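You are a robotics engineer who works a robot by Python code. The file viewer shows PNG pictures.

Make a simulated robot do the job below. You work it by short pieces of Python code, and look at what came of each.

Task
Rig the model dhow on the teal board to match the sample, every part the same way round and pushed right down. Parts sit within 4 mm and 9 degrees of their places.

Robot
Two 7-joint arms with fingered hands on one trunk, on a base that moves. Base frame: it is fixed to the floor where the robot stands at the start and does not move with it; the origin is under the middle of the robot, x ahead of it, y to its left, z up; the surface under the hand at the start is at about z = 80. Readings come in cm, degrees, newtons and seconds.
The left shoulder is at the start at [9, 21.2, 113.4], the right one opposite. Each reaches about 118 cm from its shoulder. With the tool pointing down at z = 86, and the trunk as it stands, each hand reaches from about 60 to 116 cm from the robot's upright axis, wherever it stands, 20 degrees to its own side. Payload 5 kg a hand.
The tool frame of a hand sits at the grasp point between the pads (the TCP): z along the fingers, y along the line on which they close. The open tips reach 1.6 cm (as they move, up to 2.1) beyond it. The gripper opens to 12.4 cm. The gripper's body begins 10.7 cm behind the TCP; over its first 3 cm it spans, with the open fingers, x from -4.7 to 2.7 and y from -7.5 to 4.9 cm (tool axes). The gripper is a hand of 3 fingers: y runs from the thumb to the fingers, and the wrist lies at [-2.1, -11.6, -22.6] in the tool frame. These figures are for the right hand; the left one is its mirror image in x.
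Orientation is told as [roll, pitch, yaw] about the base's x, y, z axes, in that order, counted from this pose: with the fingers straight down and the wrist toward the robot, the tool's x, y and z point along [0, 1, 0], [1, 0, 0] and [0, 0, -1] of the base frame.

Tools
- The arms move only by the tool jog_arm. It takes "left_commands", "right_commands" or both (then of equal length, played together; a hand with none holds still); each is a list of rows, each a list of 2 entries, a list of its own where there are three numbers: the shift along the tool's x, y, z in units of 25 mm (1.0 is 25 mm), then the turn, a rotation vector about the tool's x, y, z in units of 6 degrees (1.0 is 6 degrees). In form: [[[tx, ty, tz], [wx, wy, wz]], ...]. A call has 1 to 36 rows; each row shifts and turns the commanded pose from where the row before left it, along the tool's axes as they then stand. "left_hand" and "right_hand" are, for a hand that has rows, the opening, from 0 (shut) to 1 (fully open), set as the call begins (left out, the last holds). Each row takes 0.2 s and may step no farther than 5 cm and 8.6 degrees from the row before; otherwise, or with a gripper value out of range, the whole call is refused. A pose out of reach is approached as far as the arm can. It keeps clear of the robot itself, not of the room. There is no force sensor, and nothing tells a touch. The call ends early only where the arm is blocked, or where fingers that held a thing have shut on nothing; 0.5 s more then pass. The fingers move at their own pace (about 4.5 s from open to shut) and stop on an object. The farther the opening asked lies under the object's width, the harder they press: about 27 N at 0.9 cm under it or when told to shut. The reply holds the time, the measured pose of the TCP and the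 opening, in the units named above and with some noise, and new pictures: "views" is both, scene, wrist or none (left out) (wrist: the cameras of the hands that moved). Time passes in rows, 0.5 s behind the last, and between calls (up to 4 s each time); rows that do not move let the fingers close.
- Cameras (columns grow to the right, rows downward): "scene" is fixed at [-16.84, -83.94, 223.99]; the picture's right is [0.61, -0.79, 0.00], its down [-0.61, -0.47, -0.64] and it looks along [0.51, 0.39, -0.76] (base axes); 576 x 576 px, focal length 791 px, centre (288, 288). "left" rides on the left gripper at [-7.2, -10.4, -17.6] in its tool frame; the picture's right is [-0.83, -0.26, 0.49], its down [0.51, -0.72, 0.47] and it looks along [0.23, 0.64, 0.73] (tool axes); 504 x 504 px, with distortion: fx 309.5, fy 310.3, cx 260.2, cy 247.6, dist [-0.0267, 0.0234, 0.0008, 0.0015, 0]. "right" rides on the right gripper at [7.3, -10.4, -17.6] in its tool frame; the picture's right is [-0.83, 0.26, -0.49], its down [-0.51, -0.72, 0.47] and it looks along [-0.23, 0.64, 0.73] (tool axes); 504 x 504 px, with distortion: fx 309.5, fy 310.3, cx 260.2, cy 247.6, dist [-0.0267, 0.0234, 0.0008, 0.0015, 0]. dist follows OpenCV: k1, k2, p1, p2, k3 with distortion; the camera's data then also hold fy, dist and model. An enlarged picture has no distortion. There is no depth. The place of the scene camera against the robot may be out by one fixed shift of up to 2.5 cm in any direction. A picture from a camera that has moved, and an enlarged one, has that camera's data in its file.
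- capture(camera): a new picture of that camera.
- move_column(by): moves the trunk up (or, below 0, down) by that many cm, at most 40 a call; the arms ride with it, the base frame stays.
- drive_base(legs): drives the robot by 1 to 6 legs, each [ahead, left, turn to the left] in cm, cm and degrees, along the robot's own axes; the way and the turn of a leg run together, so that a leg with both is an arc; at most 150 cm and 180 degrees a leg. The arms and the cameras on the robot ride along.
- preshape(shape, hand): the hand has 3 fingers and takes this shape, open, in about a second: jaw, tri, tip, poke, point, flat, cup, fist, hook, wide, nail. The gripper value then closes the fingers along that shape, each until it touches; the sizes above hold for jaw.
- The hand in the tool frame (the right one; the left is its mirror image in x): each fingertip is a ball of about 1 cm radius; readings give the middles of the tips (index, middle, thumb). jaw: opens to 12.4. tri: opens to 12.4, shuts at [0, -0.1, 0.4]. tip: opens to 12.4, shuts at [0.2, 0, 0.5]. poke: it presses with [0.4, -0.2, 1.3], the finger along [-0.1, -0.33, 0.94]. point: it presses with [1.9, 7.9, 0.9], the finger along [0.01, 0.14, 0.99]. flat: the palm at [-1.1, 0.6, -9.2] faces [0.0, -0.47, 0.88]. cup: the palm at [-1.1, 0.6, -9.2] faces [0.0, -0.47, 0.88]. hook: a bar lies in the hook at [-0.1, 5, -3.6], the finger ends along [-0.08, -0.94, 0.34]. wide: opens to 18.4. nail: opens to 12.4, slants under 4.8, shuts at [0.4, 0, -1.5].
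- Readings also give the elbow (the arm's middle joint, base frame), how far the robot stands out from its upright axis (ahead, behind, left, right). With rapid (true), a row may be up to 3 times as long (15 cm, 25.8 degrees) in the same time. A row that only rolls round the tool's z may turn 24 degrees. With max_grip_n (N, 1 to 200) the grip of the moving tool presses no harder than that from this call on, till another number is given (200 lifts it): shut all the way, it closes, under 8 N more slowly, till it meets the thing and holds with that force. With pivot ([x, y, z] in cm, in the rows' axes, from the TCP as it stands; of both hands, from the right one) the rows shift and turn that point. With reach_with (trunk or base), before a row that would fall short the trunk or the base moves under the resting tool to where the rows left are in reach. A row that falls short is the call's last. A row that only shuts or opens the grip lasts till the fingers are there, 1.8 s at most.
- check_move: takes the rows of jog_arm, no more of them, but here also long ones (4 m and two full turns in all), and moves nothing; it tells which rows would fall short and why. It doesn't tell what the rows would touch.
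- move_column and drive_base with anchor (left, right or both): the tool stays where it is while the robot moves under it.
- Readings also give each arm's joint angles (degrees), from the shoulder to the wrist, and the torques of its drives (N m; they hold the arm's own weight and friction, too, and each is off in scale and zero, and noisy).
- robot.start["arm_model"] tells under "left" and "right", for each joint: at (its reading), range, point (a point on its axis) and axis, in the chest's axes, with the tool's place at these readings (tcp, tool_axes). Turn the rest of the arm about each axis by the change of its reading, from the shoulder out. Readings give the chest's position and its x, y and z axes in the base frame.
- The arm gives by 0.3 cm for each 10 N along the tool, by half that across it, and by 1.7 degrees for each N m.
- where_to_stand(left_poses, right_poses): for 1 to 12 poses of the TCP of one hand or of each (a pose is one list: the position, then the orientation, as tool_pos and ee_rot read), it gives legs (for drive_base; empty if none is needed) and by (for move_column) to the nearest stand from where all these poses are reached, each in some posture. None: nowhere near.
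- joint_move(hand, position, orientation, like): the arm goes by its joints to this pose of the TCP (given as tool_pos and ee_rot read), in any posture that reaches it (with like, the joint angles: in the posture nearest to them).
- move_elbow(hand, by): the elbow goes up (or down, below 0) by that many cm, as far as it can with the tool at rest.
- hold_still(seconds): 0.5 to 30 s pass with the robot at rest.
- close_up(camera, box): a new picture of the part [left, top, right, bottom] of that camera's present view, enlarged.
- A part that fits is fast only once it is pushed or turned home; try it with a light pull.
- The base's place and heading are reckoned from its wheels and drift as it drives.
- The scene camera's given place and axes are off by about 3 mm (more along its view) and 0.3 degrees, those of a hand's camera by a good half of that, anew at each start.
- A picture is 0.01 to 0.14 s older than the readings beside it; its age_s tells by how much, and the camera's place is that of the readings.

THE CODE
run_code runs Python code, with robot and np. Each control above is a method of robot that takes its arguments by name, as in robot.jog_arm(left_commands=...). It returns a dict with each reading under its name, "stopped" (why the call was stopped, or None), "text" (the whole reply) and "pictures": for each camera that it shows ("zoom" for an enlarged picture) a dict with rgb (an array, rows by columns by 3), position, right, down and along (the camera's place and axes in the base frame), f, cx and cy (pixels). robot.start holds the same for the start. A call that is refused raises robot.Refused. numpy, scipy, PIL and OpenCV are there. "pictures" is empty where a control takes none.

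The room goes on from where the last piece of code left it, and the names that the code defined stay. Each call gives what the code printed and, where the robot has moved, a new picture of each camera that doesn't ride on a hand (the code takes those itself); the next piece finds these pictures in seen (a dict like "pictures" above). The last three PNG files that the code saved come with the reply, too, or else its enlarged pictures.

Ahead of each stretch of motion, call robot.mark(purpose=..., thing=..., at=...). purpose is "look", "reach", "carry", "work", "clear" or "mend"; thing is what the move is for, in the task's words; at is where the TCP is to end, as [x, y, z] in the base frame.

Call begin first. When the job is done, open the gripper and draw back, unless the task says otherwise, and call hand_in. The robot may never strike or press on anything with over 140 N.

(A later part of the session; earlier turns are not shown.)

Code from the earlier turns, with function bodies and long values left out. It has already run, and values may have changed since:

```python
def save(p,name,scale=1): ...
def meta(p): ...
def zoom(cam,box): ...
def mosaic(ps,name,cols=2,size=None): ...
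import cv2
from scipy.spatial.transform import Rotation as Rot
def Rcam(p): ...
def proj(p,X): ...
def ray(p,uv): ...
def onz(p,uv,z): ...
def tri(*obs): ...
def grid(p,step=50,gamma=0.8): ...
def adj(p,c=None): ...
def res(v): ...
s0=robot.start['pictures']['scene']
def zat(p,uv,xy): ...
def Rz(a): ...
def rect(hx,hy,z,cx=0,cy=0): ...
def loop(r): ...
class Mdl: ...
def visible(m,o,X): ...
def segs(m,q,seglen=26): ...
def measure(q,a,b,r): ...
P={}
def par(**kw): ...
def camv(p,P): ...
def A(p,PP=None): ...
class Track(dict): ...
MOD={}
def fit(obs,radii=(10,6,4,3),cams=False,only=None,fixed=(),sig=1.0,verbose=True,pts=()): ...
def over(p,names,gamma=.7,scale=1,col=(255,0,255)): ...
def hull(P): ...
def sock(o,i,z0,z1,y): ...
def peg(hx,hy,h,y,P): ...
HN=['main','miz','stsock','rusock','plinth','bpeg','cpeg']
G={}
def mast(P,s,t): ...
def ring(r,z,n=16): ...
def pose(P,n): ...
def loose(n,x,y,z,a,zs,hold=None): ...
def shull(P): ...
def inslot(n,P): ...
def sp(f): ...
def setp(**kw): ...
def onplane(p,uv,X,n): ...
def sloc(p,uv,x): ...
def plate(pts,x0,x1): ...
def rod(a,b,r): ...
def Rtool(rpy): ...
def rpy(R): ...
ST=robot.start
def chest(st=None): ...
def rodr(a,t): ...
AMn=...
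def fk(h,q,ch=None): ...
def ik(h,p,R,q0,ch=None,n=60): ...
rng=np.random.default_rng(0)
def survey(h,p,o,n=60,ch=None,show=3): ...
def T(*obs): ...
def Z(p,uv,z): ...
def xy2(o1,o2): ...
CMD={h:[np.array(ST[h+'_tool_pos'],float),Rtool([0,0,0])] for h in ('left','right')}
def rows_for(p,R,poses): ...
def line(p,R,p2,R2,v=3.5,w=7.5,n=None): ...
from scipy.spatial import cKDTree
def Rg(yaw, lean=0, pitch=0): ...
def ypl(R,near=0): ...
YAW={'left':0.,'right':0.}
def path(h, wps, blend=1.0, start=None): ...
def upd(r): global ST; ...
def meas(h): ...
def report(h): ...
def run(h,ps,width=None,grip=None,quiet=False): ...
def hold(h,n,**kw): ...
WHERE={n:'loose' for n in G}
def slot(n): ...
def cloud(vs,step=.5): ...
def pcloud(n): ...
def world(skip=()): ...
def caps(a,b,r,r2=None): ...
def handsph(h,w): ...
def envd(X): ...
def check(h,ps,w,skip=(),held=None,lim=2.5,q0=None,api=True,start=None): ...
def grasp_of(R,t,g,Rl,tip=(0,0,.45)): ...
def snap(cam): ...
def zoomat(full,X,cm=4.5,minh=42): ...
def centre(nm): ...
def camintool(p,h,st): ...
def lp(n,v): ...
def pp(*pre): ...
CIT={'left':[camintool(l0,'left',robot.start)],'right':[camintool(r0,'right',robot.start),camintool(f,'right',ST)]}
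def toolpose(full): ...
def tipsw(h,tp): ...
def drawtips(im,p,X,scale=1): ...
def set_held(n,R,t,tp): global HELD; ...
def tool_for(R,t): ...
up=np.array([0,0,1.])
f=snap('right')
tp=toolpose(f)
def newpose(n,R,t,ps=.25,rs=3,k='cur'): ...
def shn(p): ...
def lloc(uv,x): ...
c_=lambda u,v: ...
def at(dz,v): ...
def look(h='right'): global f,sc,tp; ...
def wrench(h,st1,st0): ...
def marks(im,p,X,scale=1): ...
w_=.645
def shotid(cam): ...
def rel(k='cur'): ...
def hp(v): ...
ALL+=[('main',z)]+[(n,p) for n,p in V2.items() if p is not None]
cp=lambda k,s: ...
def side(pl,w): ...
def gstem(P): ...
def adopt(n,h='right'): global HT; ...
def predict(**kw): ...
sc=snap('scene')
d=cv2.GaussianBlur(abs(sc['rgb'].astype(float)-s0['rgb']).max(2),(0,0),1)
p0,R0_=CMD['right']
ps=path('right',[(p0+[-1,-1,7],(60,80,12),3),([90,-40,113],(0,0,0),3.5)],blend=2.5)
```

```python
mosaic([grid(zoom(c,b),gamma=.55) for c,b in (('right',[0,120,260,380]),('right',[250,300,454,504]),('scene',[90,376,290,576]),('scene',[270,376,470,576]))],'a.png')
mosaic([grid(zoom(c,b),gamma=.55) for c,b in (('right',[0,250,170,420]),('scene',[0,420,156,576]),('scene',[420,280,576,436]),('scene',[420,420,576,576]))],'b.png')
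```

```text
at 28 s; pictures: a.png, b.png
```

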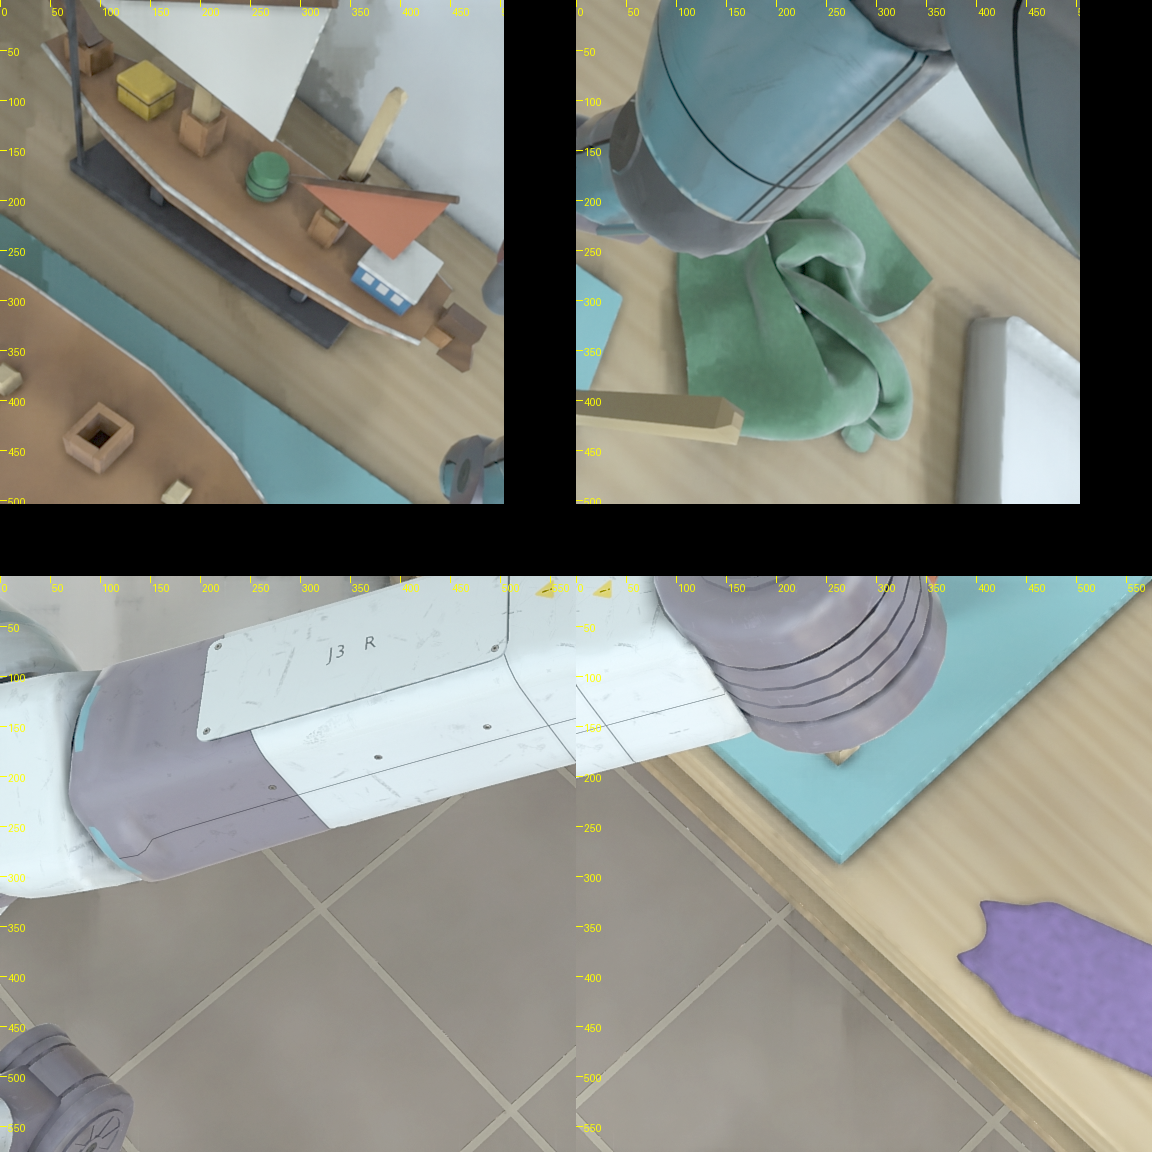

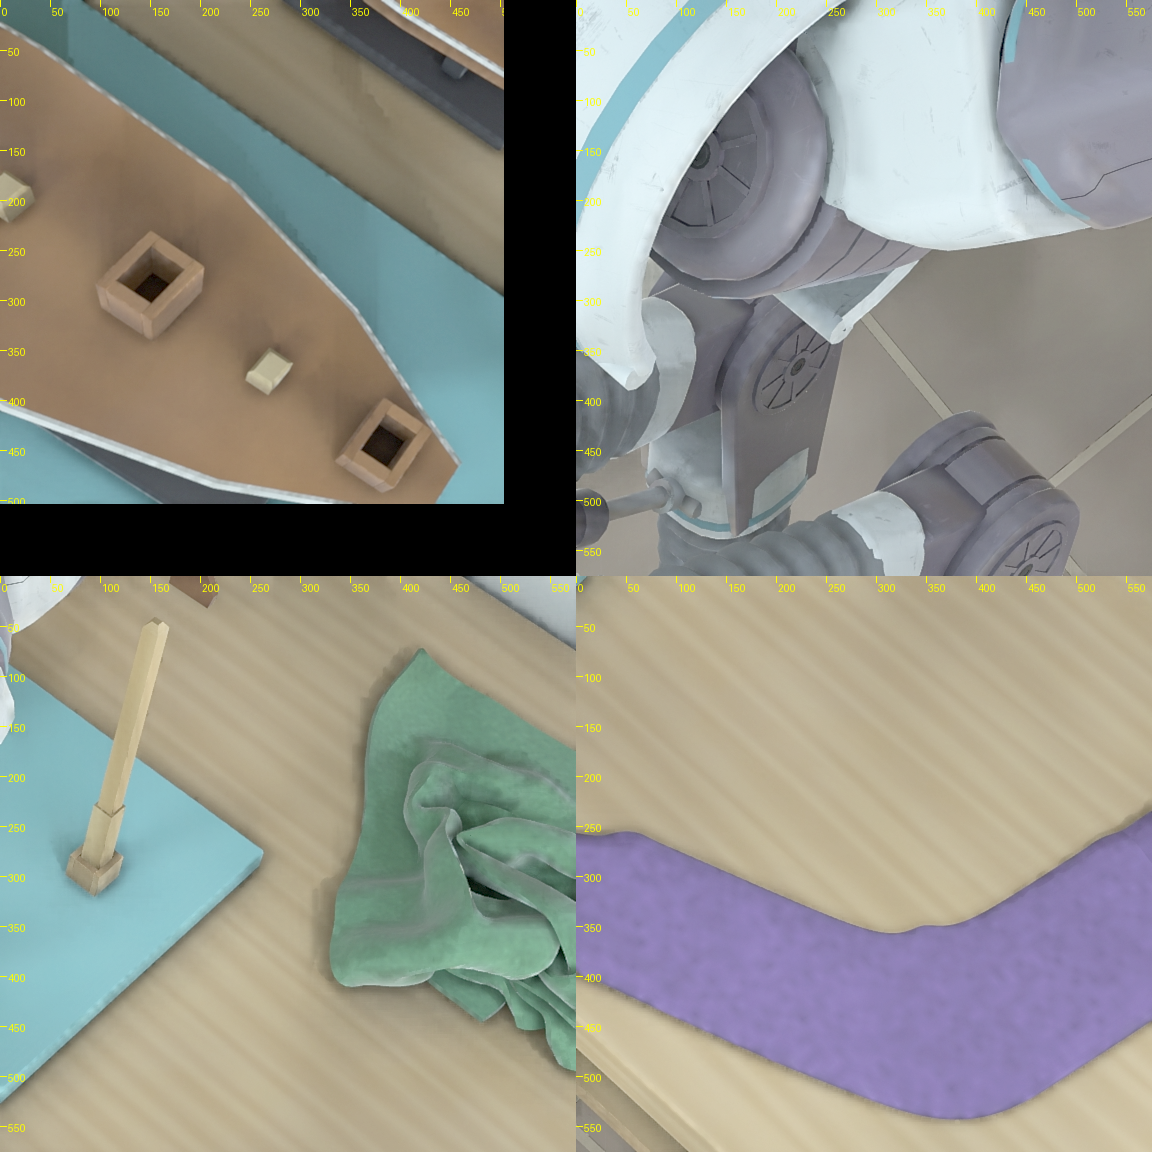

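```python
ALL+=[(n,zoomat(f,centre(n),4)) for n in ['main','cpeg','stsock','scb','scr']]+[('lM',zoomat(f,centre('lM'),6))]
def jcheck(h,p,o,like,w,held=None,lim=6):
    q0=np.array(ST[h+'_joint angles']);R=Rg(*o) if np.ndim(o)==1 else o;q1=ik(h,np.array(p,float),R,like);print('target q',q1,'elbow',fk(h,q1)[2][3])
    for t in np.linspace(0,1,9)[1:]:
        q=q0+(q1-q0)*t;x,Rx_,pt,_=fk(h,q);print('%.2f'%t,x,ypl(Rx_),end=' ');check(h,[(x,Rx_)],w,held=held,q0=q,api=False,lim=lim)
    return q1
q1=jcheck('right',[64,-52,110],(-5,0,0),[90,70,-45,105,85,-70,30],5)
```

```text
target q [ 98.85  85.84 -38.98 112.66  79.69 -82.87  29.91] elbow [ 15.41 -68.7  113.55]
0.12 [ 83.79 -50.44 118.29] [-6.59  4.23 -1.6 ] 1 rows; q end [ -2. 125.  42.  83.  97. -60.  26.] margin 22 elbow [ 28.56 -58.86 135.78] 
 near: {}
0.25 [ 76.71 -58.81 120.66] [-12.7    5.82  -2.43] 1 rows; q end [ 12. 120.  31.  87.  95. -64.  27.] margin 27 elbow [ 21.18 -61.86 135.74] 
 near: {}
0.38 [ 70.08 -64.51 120.22] [-17.33   5.17  -2.18] 1 rows; q end [ 27. 114.  19.  91.  92. -67.  27.] margin 33 elbow [ 14.95 -64.4  133.35] 
 near: {}
0.50 [ 65.08 -67.16 117.71] [-19.71   3.2   -1.08] 1 rows; q end [ 41. 108.   8.  96.  90. -70.  28.] margin 39 elbow [ 10.6  -66.42 129.25] 
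 near: {}
0.62 [ 62.32 -66.78 114.33] [-19.41   0.83   0.28] 1 rows; q end [ 56. 103.  -4. 100.  87. -73.  28.] margin 42 elbow [  8.56 -67.88 124.3 ] 
 near: {}
0.75 [ 61.72 -63.7  111.37] [-16.49  -1.06   1.18] 1 rows; q end [ 70.  97. -16. 104.  85. -76.  29.] margin 39 elbow [  8.92 -68.75 119.46] 
 near: {}
0.88 [ 62.59 -58.51 109.79] [-11.44  -1.61   1.12] 1 rows; q end [ 84.  91. -27. 108.  82. -80.  29.] margin 35 elbow [ 11.4  -69.02 115.63] 
 near: {}
1.00 [ 64. -52. 110.] [-5. -0. -0.] 1 rows; q end [ 99.  86. -39. 113.  80. -83.  30.] margin 31 elbow [ 15.41 -68.7  113.55] 
 near: {}
at 28 s; pictures: 175_zoom.png, 176_zoom.png, 177_zoom.png
```

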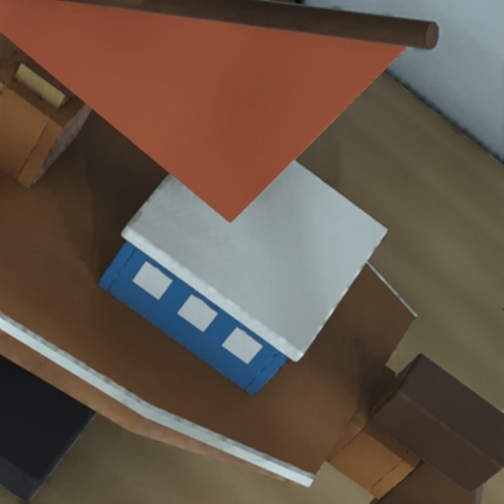

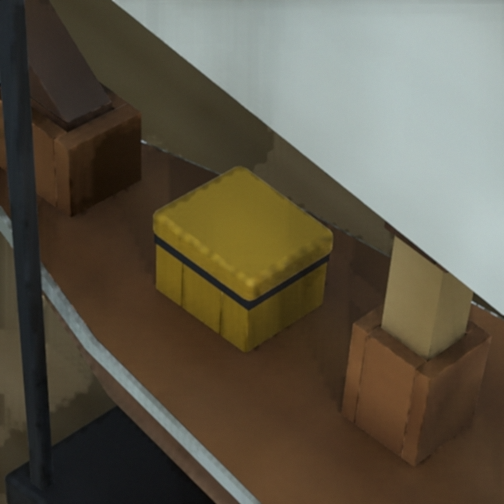

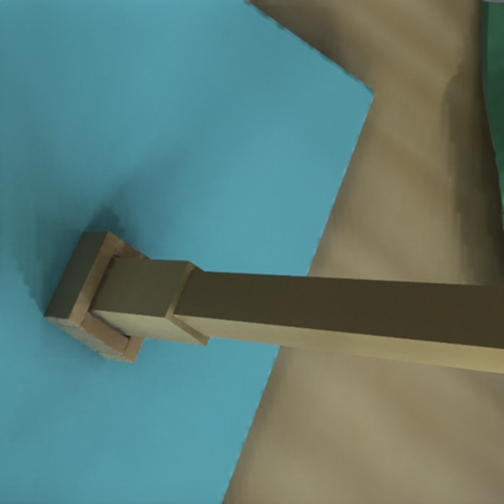

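```python
def jmove(h,p,o,like):
    R=Rg(*o) if np.ndim(o)==1 else o
    r=robot.joint_move(hand=h,position=list(map(float,p)),orientation=rpy(R).tolist(),like=list(map(float,like)));upd(r)
    CMD[h]=[np.array(p,float),R];YAW[h]=o[0] if np.ndim(o)==1 else ypl(R,YAW[h])[0];report(h)
q1=ik('right',np.array([65,-51,110.]),Rg(-8),[99,82,-42,112,78,-82,32]);print(q1)
robot.mark(purpose='look',thing='fallen stem post',at=[65,-51,110])
jmove('right',[65,-51,110],(-8,0,0),q1)
look()
mosaic([grid(f,gamma=.6).resize((756,756)),grid(zoom('scene',[100,270,360,530])).resize((756,756))],'a.png')
```

```text
[101.13  83.45 -40.65 112.89  76.64 -85.41  34.11]
t=35.2 stop=None pos [ 64.89 -50.92 109.95] err [-0.11  0.08 -0.05] rot err [ 0.2  -0.03  0.  ] w 4.98 
   q [97.7, 83.0, -36.8, 112.9, 76.3, -86.0, 34.1] elbow [17.29, -68.43, 112.42] chest [7.29, -0.13, 114.45] 
   tips [[0.85, 3.4, 0.42], [-1.6, 3.45, 0.53], [-0.02, -3.47, 0.29]] tq [14.34, 12.05, 10.41, -1.13, -0.76, 1.75, -0.04]
tool - cmd [-0.01  0.08  0.06] [ 0.25 -0.01 -0.03]
at 35 s; pictures: scene, a.png
```

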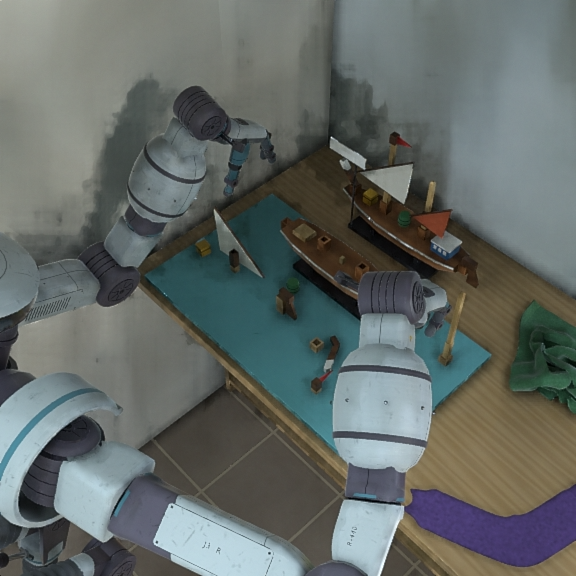

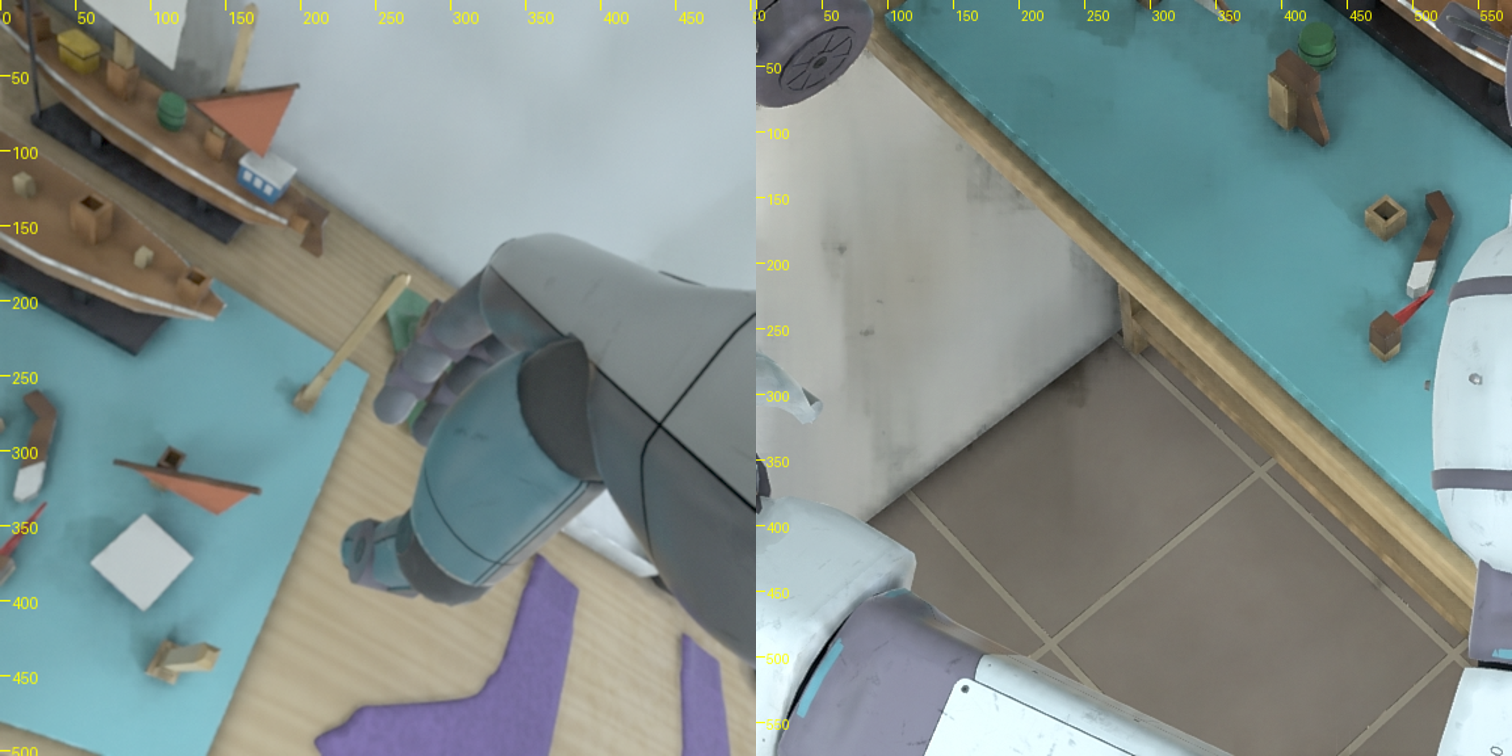

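```python
z=zoomat(f,[70,-32,82],6);zs=zoomat(sc,[70,-32,82],7,minh=30)
mosaic([grid(z),grid(zs)],'a.png')
V3={n:zoomat(f,centre(n),4.5) for n in ['lR','lcb','lm','stsock','main']}
mosaic([over(p,[n]) for n,p in V3.items()],'b.png',cols=3)
```

```text
at 35 s; pictures: a.png, b.png
```

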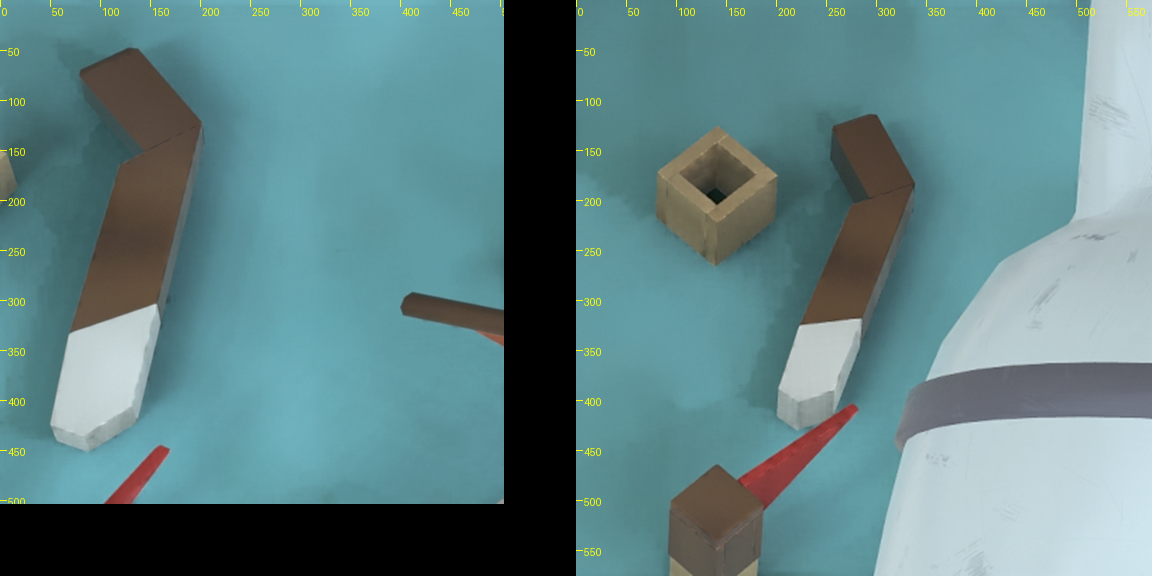

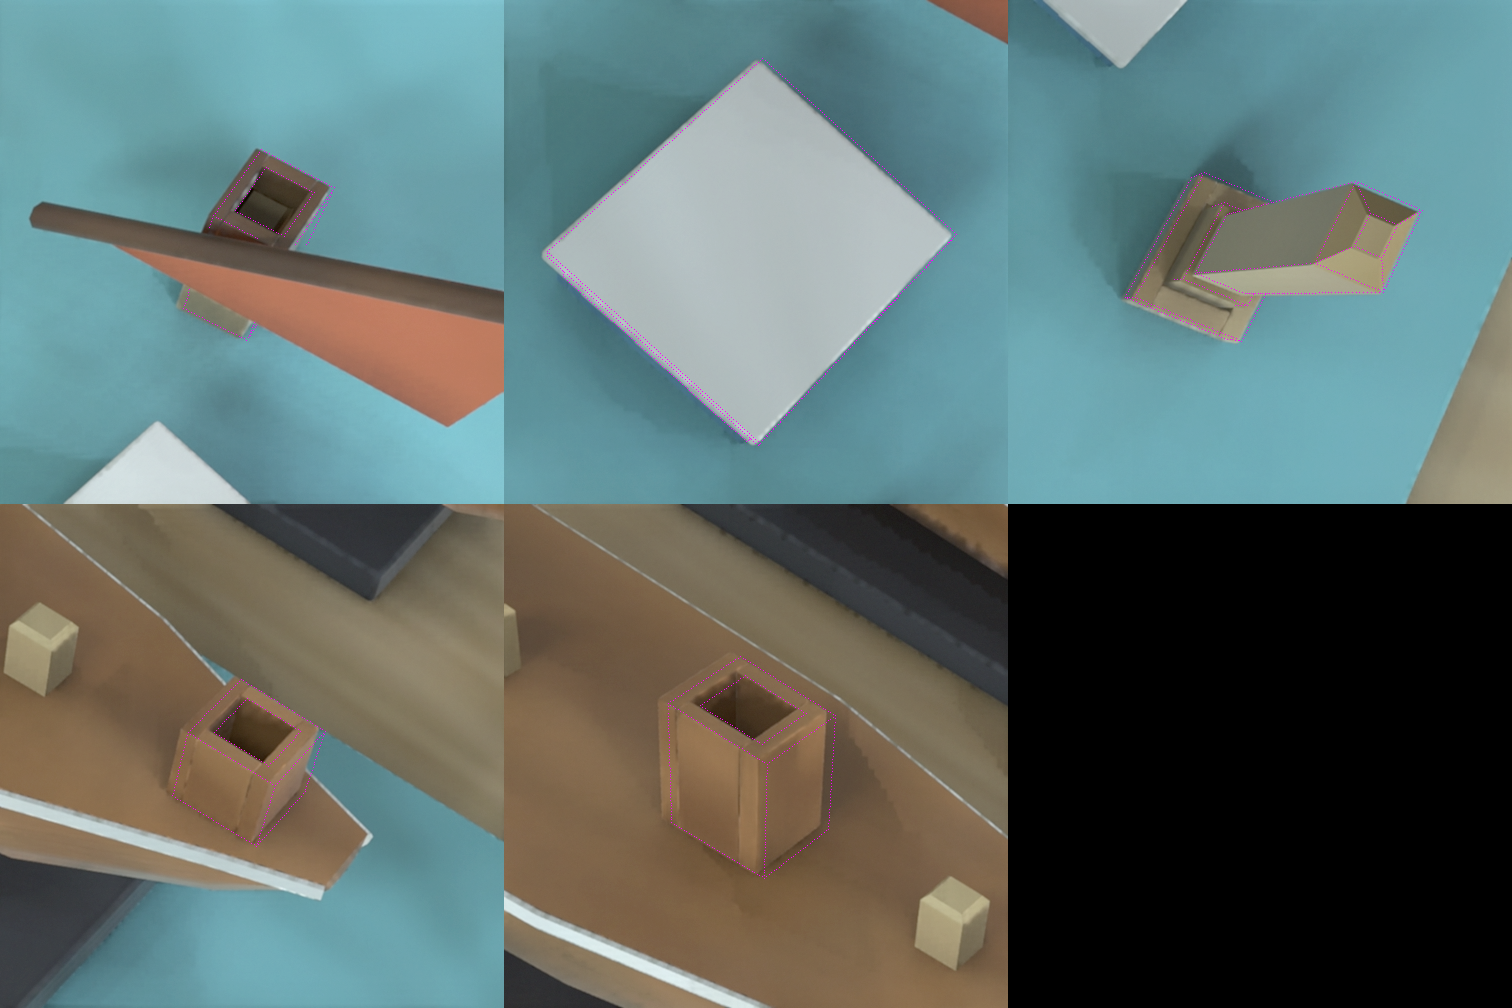

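```python
def reg(obs,radii=(12,7,4,3),verbose=False):
    obs=[o for o in obs if o[1] is not None]
    fit(obs,radii=radii,cams=True,only=shn(obs[0][1]),verbose=verbose);print('shot',np.array([P[k] for k in shn(obs[0][1])]))
reg(list(V3.items()));reg(ALL[-6:]);ALL+=list(V3.items())
par(fx=(73,1),fy=(-29,1),fa=(-135,20));setp(sKy=-1.25,sKz=2.65)
def fallen(P):
    a=np.radians(P['fa']);zz=np.array([np.cos(a),np.sin(a),0]);xx=np.array([0,0,-1.]);return np.c_[xx,np.cross(zz,xx),zz],np.array([P['fx'],P['fy'],P['zb']+.64])
MOD['fst']=lambda P:G['st'](P).tf(*fallen(P))
fp=lambda v:(lambda P:fallen(P)[0]@np.array(v(P) if callable(v) else v,float)+fallen(P)[1])
pts=[(fp([-w_,w_,2.65]),z,(201,122)),(fp([-w_,w_,2.65]),zs,(338,184)),(fp(cp('A',-1)),z,(157,304)),(fp(cp('A',-1)),zs,(285,319))]
fit([],pts=pts,radii=(3,3),only=['fx','fy','fa'])
Rf,tf_=fallen(P);print([Rf.T@(Z(zs,uv,P['zb']+1.27)-tf_) for uv in [(274,204),(224,325),(255,394),(220,402),(202,390)]],[Rf.T@(Z(z,uv,P['zb']+1.27)-tf_) for uv in [(120,165),(70,333),(134,404),(83,439),(51,425)]])
```

```text
shot [-0.03  0.07  0.12  0.02 -0.13 -0.11]
shot [ 0.08  0.01  0.01  0.08 -0.14 -0.02]
n 8 med 0.4 fa=-119.63(0.41) fx=73.68(0.03) fy=-28.78(0.03)
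[array([-0.63, -1.2 ,  2.6 ]), array([-0.63, -4.03,  5.58]), array([-0.63, -4.21,  7.85]), array([-0.63, -5.13,  7.72]), array([-0.63, -5.4 ,  7.2 ])] [array([-0.63, -1.19,  2.67]), array([-0.63, -4.03,  5.6 ]), array([-0.63, -4.02,  7.75]), array([-0.63, -5.1 ,  7.82]), array([-0.63, -5.35,  7.18])]
at 35 s; pictures: none, as the robot has not moved
```

```python
_world=world;_WC={}
def world(skip=()):
    key=(tuple(WHERE.items()),round(P['hx'],1))
    if key not in _WC:
        st_=WHERE['st'];WHERE['st']='hand' if st_=='fallen' else st_;W=_world();WHERE['st']=st_
        if st_=='fallen': R,t=fallen(P);W['st']=cKDTree(pcloud('st')@R.T+t)
        W['holders']=cKDTree(cloud([MOD['l'+n](P).V[-1] for n in ['M','m','W','R','ru','st','fl']]))
        _WC[key]=W
    return {k:v for k,v in _WC[key].items() if k not in skip}
WHERE['st']='fallen'
Rc,tc=pose(P,'lcr');Rc=Rz(P['lcr_a'])
for lean in (0,5,10):
    pg,Rgr=grasp_of(Rc,tc,[0,0,1.5],Rg(0,lean));print('left lean',lean)
    ps=path('left',[(pg-Rgr[:,2]*18,Rgr,3),(pg,Rgr,3)]);check('left',ps,4.2,skip=['cr'],api=False,lim=4)
for lean in (15,25):
    pg,Rgr=grasp_of(Rc,tc,[0,0,1.5],Rg(90,lean));print('right lean',lean)
    o=survey('right',pg,rpy(Rgr),n=20,show=1);check('right',[(pg,Rgr)],4.2,skip=['cr'],q0=o[0][1],api=False,lim=4)
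```

```text
left lean 0
12 rows; q end [ 68.  19. -20. 112.  26. -98.  15.] margin 0 elbow [37.38 35.42 77.48] 
 near: {('arm', 'wall'): (-12.39, 10), ('wrist', 'wall'): (1.66, 11), ('index', 'W'): (0.17, 8), ('middle', 'W'): (2.46, 8), ('palm', 'wall'): (3.86, 11), ('palm', 'W'): (-0.38, 10), ('index', 'board'): (0.44, 11), ('middle', 'board'): (0.44, 11), ('thumb', 'board'): (0.54, 11)}
left lean 5
12 rows; q end [ 66.  16. -15. 111.  28. -99.  12.] margin 0 elbow [36.69 33.03 76.08] 
 near: {('arm', 'wall'): (-10.63, 5), ('palm', 'wall'): (0.51, 5), ('wrist', 'wall'): (-1.69, 5), ('index', 'W'): (1.25, 9), ('middle', 'W'): (3.6, 9), ('palm', 'W'): (0.65, 10), ('index', 'board'): (0.51, 11), ('middle', 'board'): (0.3, 11), ('thumb', 'board'): (0.54, 11)}
left lean 10
12 rows; q end [  65.   12.  -10.  110.   29. -100.   10.] margin 0 elbow [36.17 30.69 75.04] 
 near: {('arm', 'wall'): (-9.44, 5), ('wrist', 'wall'): (-5.08, 5), ('palm', 'wall'): (-2.88, 5), ('index', 'W'): (1.77, 11), ('thumb', 'wall'): (3.87, 5), ('palm', 'W'): (1.77, 10), ('index', 'board'): (0.58, 11), ('middle', 'board'): (0.16, 11), ('thumb', 'board'): (0.53, 11)}
right lean 15
right [76.31 11.94 83.52] [-15.     0.    73.86] 10
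    margin 45 [101.  24. -69.  99.  60. -65.  -9.] elbow [ 51. -37.  97.]
1 rows; q end [101.  24. -69.  99.  60. -65.  -9.] margin 45 elbow [ 50.99 -37.35  96.69] 
 near: {('index', 'board'): (0.22, 0), ('middle', 'board'): (0.85, 0), ('thumb', 'W'): (1.77, 0), ('thumb', 'board'): (0.53, 0), ('palm', 'W'): (1.03, 0), ('palm', 'other arm'): (0.81, 0), ('wrist', 'other arm'): (-1.39, 0), ('cam', 'other arm'): (-0.21, 0), ('arm', 'other arm'): (0.34, 0)}
right lean 25
right [76.24 11.96 83.5 ] [-25.     0.    73.86] 11
    margin 40 [ 127.   25. -104.  104.   56.  -44.   14.] elbow [ 54. -39. 115.]
1 rows; q end [ 127.   25. -104.  104.   56.  -44.   14.] margin 40 elbow [ 53.7  -38.54 114.7 ] 
 near: {('index', 'board'): (0.08, 0), ('middle', 'board'): (1.12, 0), ('thumb', 'W'): (1.79, 0), ('thumb', 'board'): (0.53, 0), ('palm', 'W'): (3.3, 0), ('palm', 'other arm'): (-1.03, 0), ('wrist', 'other arm'): (-3.23, 0), ('cam', 'other arm'): (1.06, 0), ('arm', 'other arm'): (-1.51, 0)}
at 35 s; pictures: none, as the robot has not moved
```

```python
def armsph(pt): d=(pt[3]-pt[5])/np.linalg.norm(pt[3]-pt[5]);return np.array(caps(pt[5],pt[5]+d*12,4.5)+caps(pt[5]+d*17,pt[5]+d*26,7.6)+caps(pt[5]+d*32,pt[3],5,6.8)+caps(pt[3],pt[1],6))
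def body(h,q,w,HS=None):
    x,R,pt,_=fk(h,q);v=np.vstack(list(handsph(h,w).values())) if HS is None else HS;return np.vstack([np.c_[v[:,:3]@R.T+x,v[:,3]],armsph(pt)])
keys=[([76.3,12,88],(74,20)),([91,-2,96],(-9,0)),([89.9,-9,95],(-9,0)),([88.8,-15.4,113],(-9,0)),([86.9,-27.2,119],(-9,0)),([76.4,1.8,92],(-6,-40)),([78,-8,112],(-6,-40)),([86.9,-27.2,119],(-9,-40)),([88.8,-15.4,113],(-9,-35)),([73.7,-16,95],(171,0)),([80,-10,100],(80,0))]
RB=[]
for p,o in keys:
    q=ik('right',np.array(p,float),Rg(*o),[110,35,-70,95,60,-70,40] if o[0]<100 else [131,32,-106,77,-52,103,54]);RB.append(body('right',q,5)[::2])
RB=np.vstack(RB);HS=np.vstack(list(handsph('left',12.4).values()))[::2]
Mc=CIT['left'][0][1];tc_=CIT['left'][0][0]
Rh_,th_=hull(P);TG=np.array([[0,-10,2.4],[0,-5,1],[0,0,3.6],[0,6,1],[0,12,3],[0,0,23.5],[0,12,17.5],[0,18.5,1]])@Rh_.T+th_
def score(q,verbose=False):
    x,R,pt,_=fk('left',q);B=body('left',q,0,HS);c=x+R@tc_
    cam=dict(position=c,right=R@Mc[0],down=R@Mc[1],along=R@Mc[2],f=309.5,cx=260,cy=248)
    if ((TG-c)@cam['along']).min()<5: return -1e3
    uv=proj(cam,TG);free=np.minimum(np.minimum(490-uv[:,0],np.minimum(uv[:,1]-15,490-uv[:,1])),np.maximum(uv[:,0]-np.interp(uv[:,1],[150,230,350,440,470],[215,280,290,335,300]),np.minimum(140-uv[:,1],uv[:,0]-15)))
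    wall=(envd(B[:,:3])[0]-B[:,3]).min();clr=(np.linalg.norm(B[:,None,:3]-RB[None,:,:3],axis=2)-B[:,3:4]-RB[:,3]).min()
    mg=np.minimum(q-AMn['left']['rg'][:,0],AMn['left']['rg'][:,1]-q).min()
    if verbose: print('tcp',x,ypl(R),'cam',c,'elbow',pt[3],'wall',wall,'clr',clr,'mg',mg,'\n',uv.T)
    return np.minimum(free,0).sum()/20+2*min(wall-3.5,0)+2*min(clr-4,0)+min(mg-8,0)-.25*(c[2]-130)-.1*abs(c[0]-86)-.01*abs(q-ST['left_joint angles']).sum()
from scipy.optimize import minimize
res_=[]
for p,o in [([98,-8,125],(-70,0,0)),([95,-3,128],(-45,0,0)),([100,-5,130],(-60,-20,-10)),([85,0,128],(-40,0,0))]:
    q=ik('left',np.array(p,float),Rg(*o),[120,-3,-15,50,-30,-80,60])
    if q is None: continue
    best=(score(q),q)
    for i in range(900):
        q2=best[1]+rng.normal(size=7)*rng.choice([1,3,6]);s_=score(q2)
        if s_>best[0]: best=(s_,q2)
    res_.append(best);print(best);score(best[1],True)
```

```text
(np.float64(-3.5852797406391215), array([120.44,  -5.48,  -8.18,  44.01,  39.24, -95.16, -13.93]))
tcp [ 97.14  -5.51 119.46] [-42.23  12.67  -5.  ] cam [ 86.09   0.26 137.31] elbow [ 56.65  15.96 114.1 ] wall 3.5298267561177923 clr 4.204256427541818 mg 17.515955168152168 
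 [[487.28 472.06 460.03 438.88 418.95 488.47 425.1  393.76]
 [254.15 283.16 299.15 341.06 371.66 190.33 318.55 419.79]]
(np.float64(-3.2290416101707393), array([ 118.54,   -5.64,   -7.05,   49.36,   30.54, -103.95,  -34.39]))
tcp [ 95.76  -0.23 117.44] [-56.36  -3.96   2.16] cam [ 83.33   3.27 134.97] elbow [ 56.64  15.9  112.54] wall 3.550078795668007 clr 4.097119600527295 mg 11.051926822497364 
 [[456.35 451.34 443.52 437.7  427.44 421.5  406.42 419.93]
 [119.71 152.93 170.77 217.33 250.21  44.71 190.7  301.29]]
(np.float64(-9.86434282780894), array([ 127.51,   -6.19,  -15.42,   70.93,   45.84, -104.  ,    0.83]))
tcp [ 80.18 -12.44 141.87] [-48.42   0.2  -17.22] cam [ 64.72  -5.79 155.69] elbow [ 56.08  14.94 119.87] wall 4.81899380075233 clr 4.1825995810561984 mg 11.001853307622127 
 [[437.1  429.19 414.98 405.86 387.99 377.2  355.56 375.3 ]
 [343.17 368.31 385.23 420.45 448.16 328.7  416.04 488.75]]
at 35 s; pictures: none, as the robot has not moved
```

```python
qL=res_[1][1];xL,RL,_,_=fk('left',qL)
xL=np.array([96,-1,118.]);RL=Rg(-54,-2,0)
qL=jcheck('left',xL,RL,qL,12.4);score(qL,True)
ps=path('left',[(xL,RL,2.5)],blend=2);check('left',ps,12.4,lim=6)
```

```text
target q [ 118.54   -6.08   -5.78   49.39   30.48 -102.71  -31.49] elbow [ 56.61  15.61 112.55]
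0.12 [ 87.42   3.44 106.56] [-6.61 -1.33  1.5 ] 1 rows; q end [  96.   -3.  -15.   88.    7. -114.   11.] margin 1 elbow [52.71 17.68 93.97] 
 near: {('arm', 'wall'): (2.66, 0)}
0.25 [ 89.2    3.12 108.02] [-13.31  -2.05   2.68] 1 rows; q end [  99.   -3.  -13.   83.   11. -112.    5.] margin 3 elbow [53.73 17.38 96.52] 
 near: {('arm', 'wall'): (2.79, 0)}
0.38 [ 90.79   2.72 109.55] [-20.09  -2.35   3.48] 1 rows; q end [ 102.   -4.  -12.   77.   14. -111.   -1.] margin 4 elbow [54.59 17.08 99.11] 
 near: {('arm', 'wall'): (2.94, 0)}
0.50 [ 92.21   2.22 111.14] [-26.93  -2.35   3.83] 1 rows; q end [ 106.   -4.  -11.   71.   17. -109.   -7.] margin 6 elbow [ 55.31  16.79 101.75] 
 near: {('arm', 'wall'): (3.12, 0)}
0.62 [ 93.44   1.61 112.78] [-33.79  -2.18   3.66] 1 rows; q end [ 109.   -5.  -10.   66.   21. -107.  -13.] margin 8 elbow [ 55.87  16.49 104.42] 
 near: {('arm', 'wall'): (3.32, 0)}
0.75 [ 94.49   0.88 114.48] [-40.62  -1.98   2.96] 1 rows; q end [ 112.   -5.   -8.   60.   24. -106.  -19.] margin 9 elbow [ 56.27  16.2  107.12] 
 near: {('arm', 'wall'): (3.54, 0)}
0.88 [ 95.34   0.01 116.22] [-47.37  -1.88   1.72] 1 rows; q end [ 115.   -6.   -7.   55.   27. -104.  -25.] margin 11 elbow [ 56.52  15.91 109.83] 
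 near: {('arm', 'wall'): (3.66, 0)}
1.00 [ 96.  -1. 118.] [-54.  -2.   0.] 1 rows; q end [ 119.   -6.   -6.   49.   30. -103.  -31.] margin 12 elbow [ 56.61  15.61 112.55] 
 near: {('wrist', 'wall'): (5.63, 0), ('arm', 'wall'): (3.66, 0)}
tcp [ 96.  -1. 118.] [-54.  -2.   0.] cam [ 83.52   2.86 135.42] elbow [ 56.61  15.61 112.55] wall 3.6628573763298338 clr 3.994638815044364 mg 12.290575426467427 
 [[469.84 463.1  454.41 446.09 434.11 439.74 416.75 423.78]
 [141.34 174.1  191.7  237.87 270.53  67.83 211.17 321.55]]
10 rows; q end [ 119.   -4.  -10.   49.   35. -102.  -30.] margin 0 elbow [ 56.73  16.77 112.66] 
 near: {('arm', 'wall'): (2.2, 4), ('wrist', 'wall'): (5.63, 9)}
  every row is in reach
at 35 s; pictures: scene
```

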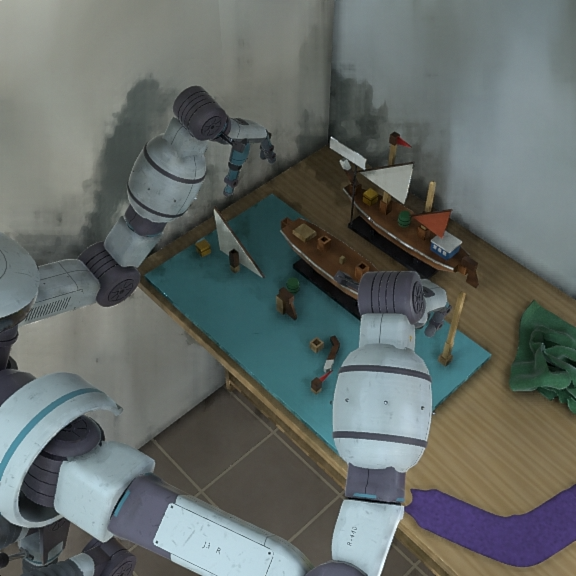

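```python
robot.mark(purpose='clear',thing='model dhow',at=xL.tolist())
jmove('left',xL,(-54,-2,0),qL)
fl=snap('left');V4={n:zoomat(fl,centre(n),4) for n in HN+['lba','fst','lru','scb','lcb']}
mosaic([over(fl,[],scale=1.5,gamma=.6)],'a.png')
print([n for n,p in V4.items() if p is not None])
mosaic([over(p,[n],gamma=.6) for n,p in V4.items() if p is not None],'b.png',cols=4,size=380)
a=np.radians(42.5);dp=np.array([0,-np.sin(a),np.cos(a)]);yp=np.array([0,np.cos(a),np.sin(a)])
g2=np.array([0,-.28,2.65])+dp*4.5+[-.42,0,0]
Rl2=np.c_[dp,-yp,[1,0,0]]@Rot.from_euler('x',-4,degrees=True).as_matrix()
pg,Rgr=grasp_of(*fallen(P),g2,Rl2,tip=(0,-.05,.4));print(pg,ypl(Rgr),np.array([[.82,1.6,.5],[-1.5,1.6,.54],[0,-1.7,.27]])@Rgr.T+pg)
ps=path('right',[(pg+[0,-3,17],Rgr,3.5),(pg+up*4,Rgr,2.5)],blend=3);ps+=[ps[-1]]
check('right',ps+path('right',[(pg,Rgr,1)],start=ps[-1]),2.6)
```

```text
t=36.7 stop=stopped (left hand): the arm was blocked; the commanded pose is now the measured one pos [ 87.97  -2.28 107.73] err [ -8.03  -1.28 -10.27] rot err [ 4.33 -2.01 33.64] w 12.39 
   q [100.9, 0.4, -25.7, 83.8, 20.7, -108.4, 9.4] elbow [54.46, 20.15, 97.84] chest [7.29, -0.15, 114.5] 
   tips [[-1.02, 7.02, 0.4], [1.56, 7.21, 0.45], [0.0, -7.24, 0.18]] tq [50.4, 3.46, 7.73, 8.29, -1.02, 1.89, -0.34]
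['miz', 'rusock', 'plinth', 'bpeg', 'lba', 'scb']
[ 67.83 -32.3   83.07] [107.87   0.    -4.  ] [[ 66.55 -31.    82.68]
 [ 68.76 -30.29  82.64]
 [ 68.35 -33.9   82.68]]
30 rows; q end [ 85.  56. -44.  92. 110. -94. -77.] margin 11 elbow [ 33.04 -59.48  97.07] 
 near: {('arm', 'm'): (-4.0, 29), ('middle', 'holders'): (-0.21, 29), ('index', 'st'): (0.64, 29), ('index', 'holders'): (1.66, 29), ('middle', 'st'): (0.62, 29), ('thumb', 'R'): (0.91, 29), ('thumb', 'fl'): (2.16, 27), ('thumb', 'st'): (0.57, 29), ('thumb', 'board'): (-0.1, 29), ('index', 'board'): (0.12, 29), ('middle', 'board'): (0.12, 29)}
  every row is in reach
at 37 s; pictures: scene, a.png, b.png
```

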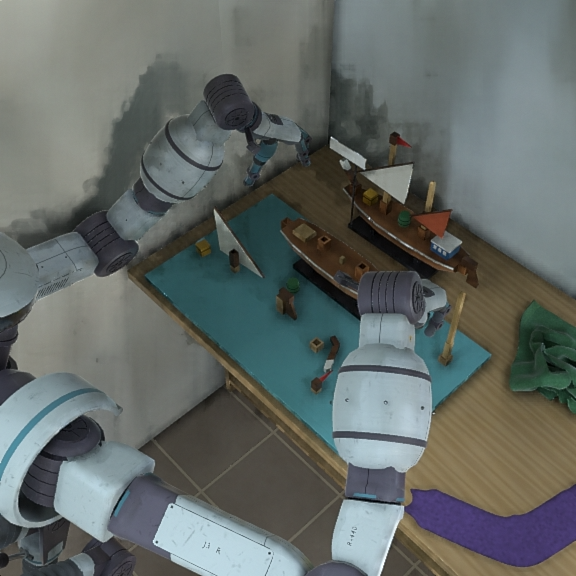

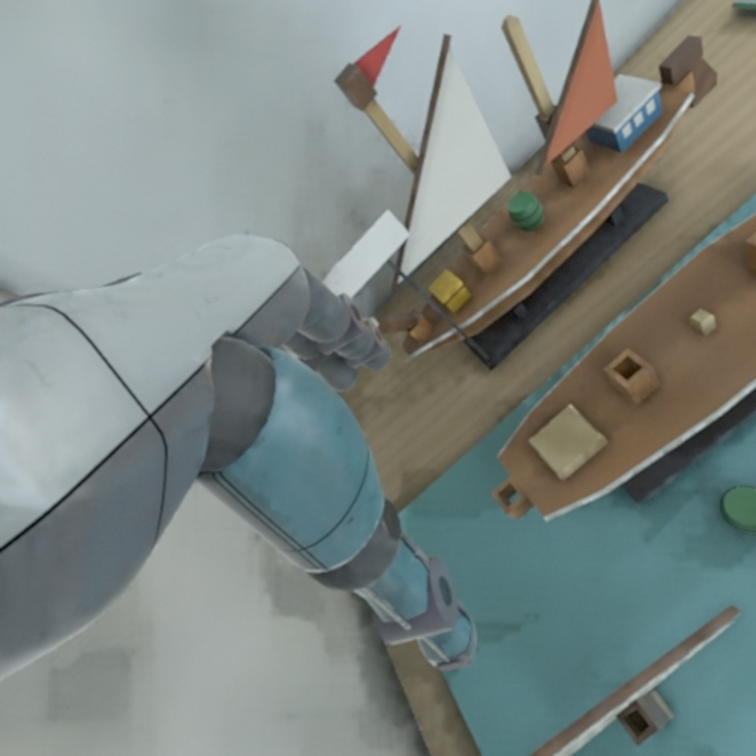

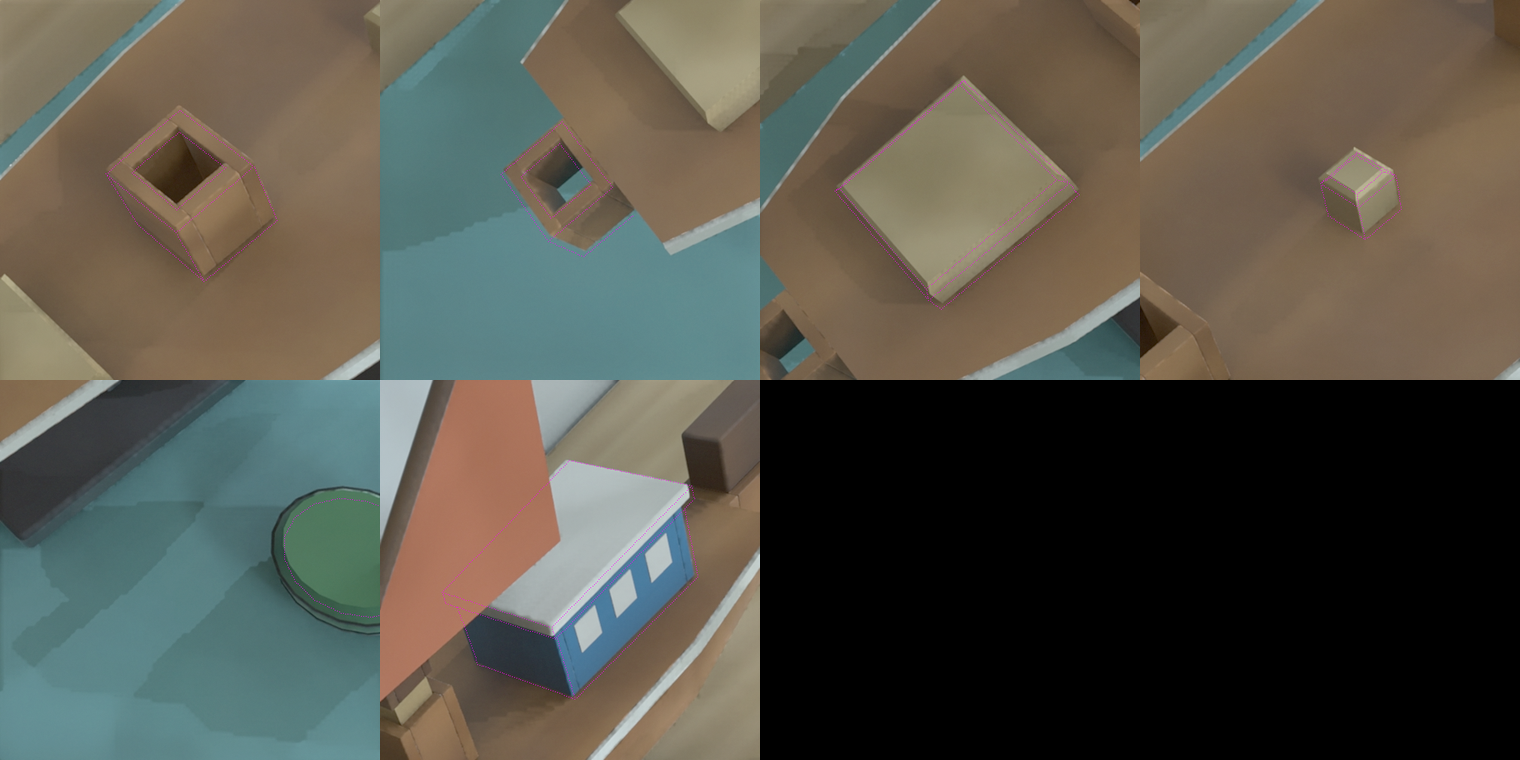

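```python
print(ST['stands out'])
tl=toolpose(fl);CMD['left']=[(tl[0]+meas('left')[0])/2,meas('left')[1]];YAW['left']=ypl(CMD['left'][1])[0];print(ypl(CMD['left'][1]))
obs=[(n,p) for n,p in V4.items() if p is not None];reg(obs);ALL+=obs
x,R,pt,_=fk('left',ST['left_joint angles']);ax=(pt[5]-pt[1])/np.linalg.norm(pt[5]-pt[1])
q=np.array(ST['left_joint angles']);QS={}
for k in range(40):
    x_,R_,pt_,axs=fk('left',q);J=np.vstack([np.cross(axs,x_-pt_).T/30,axs.T]);n=np.linalg.svd(J)[2][-1];n*=np.sign(n[2])
    q=ik('left',x,R,q+n*1.5)
    if k%5==4: B=body('left',q,12);QS[k]=q;print(k,np.round(q),fk('left',q)[2][3],(envd(B[:,:3])[0]-B[:,3]).min())
for tgt in ([96,-1,118],[96,-5,119]):
  for q0 in (None,QS[14]):
    check('left',path('left',[(tgt,RL,2.5)],blend=2),12.4,lim=8,q0=q0,api=False)
```

```text
[97.8, 28.9, 28.6, 76.6]
[-20.3  -6.6   1. ]
shot [-0.08  0.08 -0.13 -0.   -0.05 -0.18]
4 [ 100.   -2.  -22.   84.   16. -109.    6.] [53.87 17.67 96.92] 2.4810185413909602
9 [  99.   -5.  -18.   84.   12. -110.    3.] [53.4  15.47 96.24] 4.719988545473515
14 [  98.   -8.  -15.   84.    7. -111.   -1.] [52.87 13.26 95.75] 6.993436641130493
19 [  97.  -11.  -11.   84.    2. -111.   -4.] [52.3  11.02 95.46] 7.197138914630996
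24 [  96.  -14.   -8.   84.   -3. -111.   -8.] [51.67  8.79 95.34] 7.197138914630996
29 [  96.  -17.   -4.   84.   -7. -111.  -11.] [51.    6.57 95.41] 7.197138914630992
34 [  96.  -20.   -1.   84.  -12. -110.  -15.] [50.29  4.37 95.67] 7.197138914630996
39 [  96.  -23.    3.   84.  -16. -110.  -18.] [49.65  2.49 96.05] 7.197138914630996
8 rows; q end [119.  -1. -17.  50.  43. -99. -27.] margin 7 elbow [ 56.87  19.07 113.2 ] 
 near: {('arm', 'wall'): (-0.17, 3), ('wrist', 'wall'): (5.63, 7), ('palm', 'wall'): (7.83, 7)}
8 rows; q end [ 118.   -6.   -5.   50.   30. -103.  -32.] margin 5 elbow [ 56.57  15.36 112.49] 
 near: {('arm', 'wall'): (3.81, 7), ('wrist', 'wall'): (5.63, 7), ('palm', 'wall'): (7.83, 7)}
8 rows; q end [122.  -4. -18.  46.  42. -98. -26.] margin 7 elbow [ 56.68  16.54 115.01] 
 near: {('arm', 'wall'): (0.26, 0)}
8 rows; q end [ 121.   -9.   -6.   46.   29. -101.  -30.] margin 5 elbow [ 56.26  13.18 114.33] 
 near: {('arm', 'wall'): (6.51, 6)}
at 37 s; pictures: none, as the robot has not moved
```

```python
robot.mark(purpose='mend',thing='left elbow at the wall',at=CMD['left'][0].tolist())
r=robot.move_elbow(hand='left',by=-1.8);upd(r);report('left')
ps=path('left',[([96,-2,118.5],RL,2.5)],blend=2);check('left',ps,12.4,lim=8)
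```

```text
t=37.8 stop=None pos [ 87.98  -2.26 107.76] err [-0.    0.07  0.02] rot err [-0.19  0.07  0.1 ] w 12.39 
   q [98.6, -5.2, -18.5, 83.8, 11.8, -110.2, 2.9] elbow [53.68, 15.49, 96.14] chest [7.29, -0.09, 114.47] 
   tips [[-1.02, 7.02, 0.4], [1.56, 7.21, 0.45], [0.0, -7.24, 0.18]] tq [52.32, 1.97, 6.31, 9.31, -0.88, 1.85, -0.35]
8 rows; q end [ 119.   -5.   -9.   48.   34. -101.  -30.] margin 5 elbow [ 56.66  16.1  113.33] 
 near: {('arm', 'wall'): (3.55, 5), ('wrist', 'wall'): (6.62, 7)}
  every row is in reach
at 38 s; pictures: scene
```

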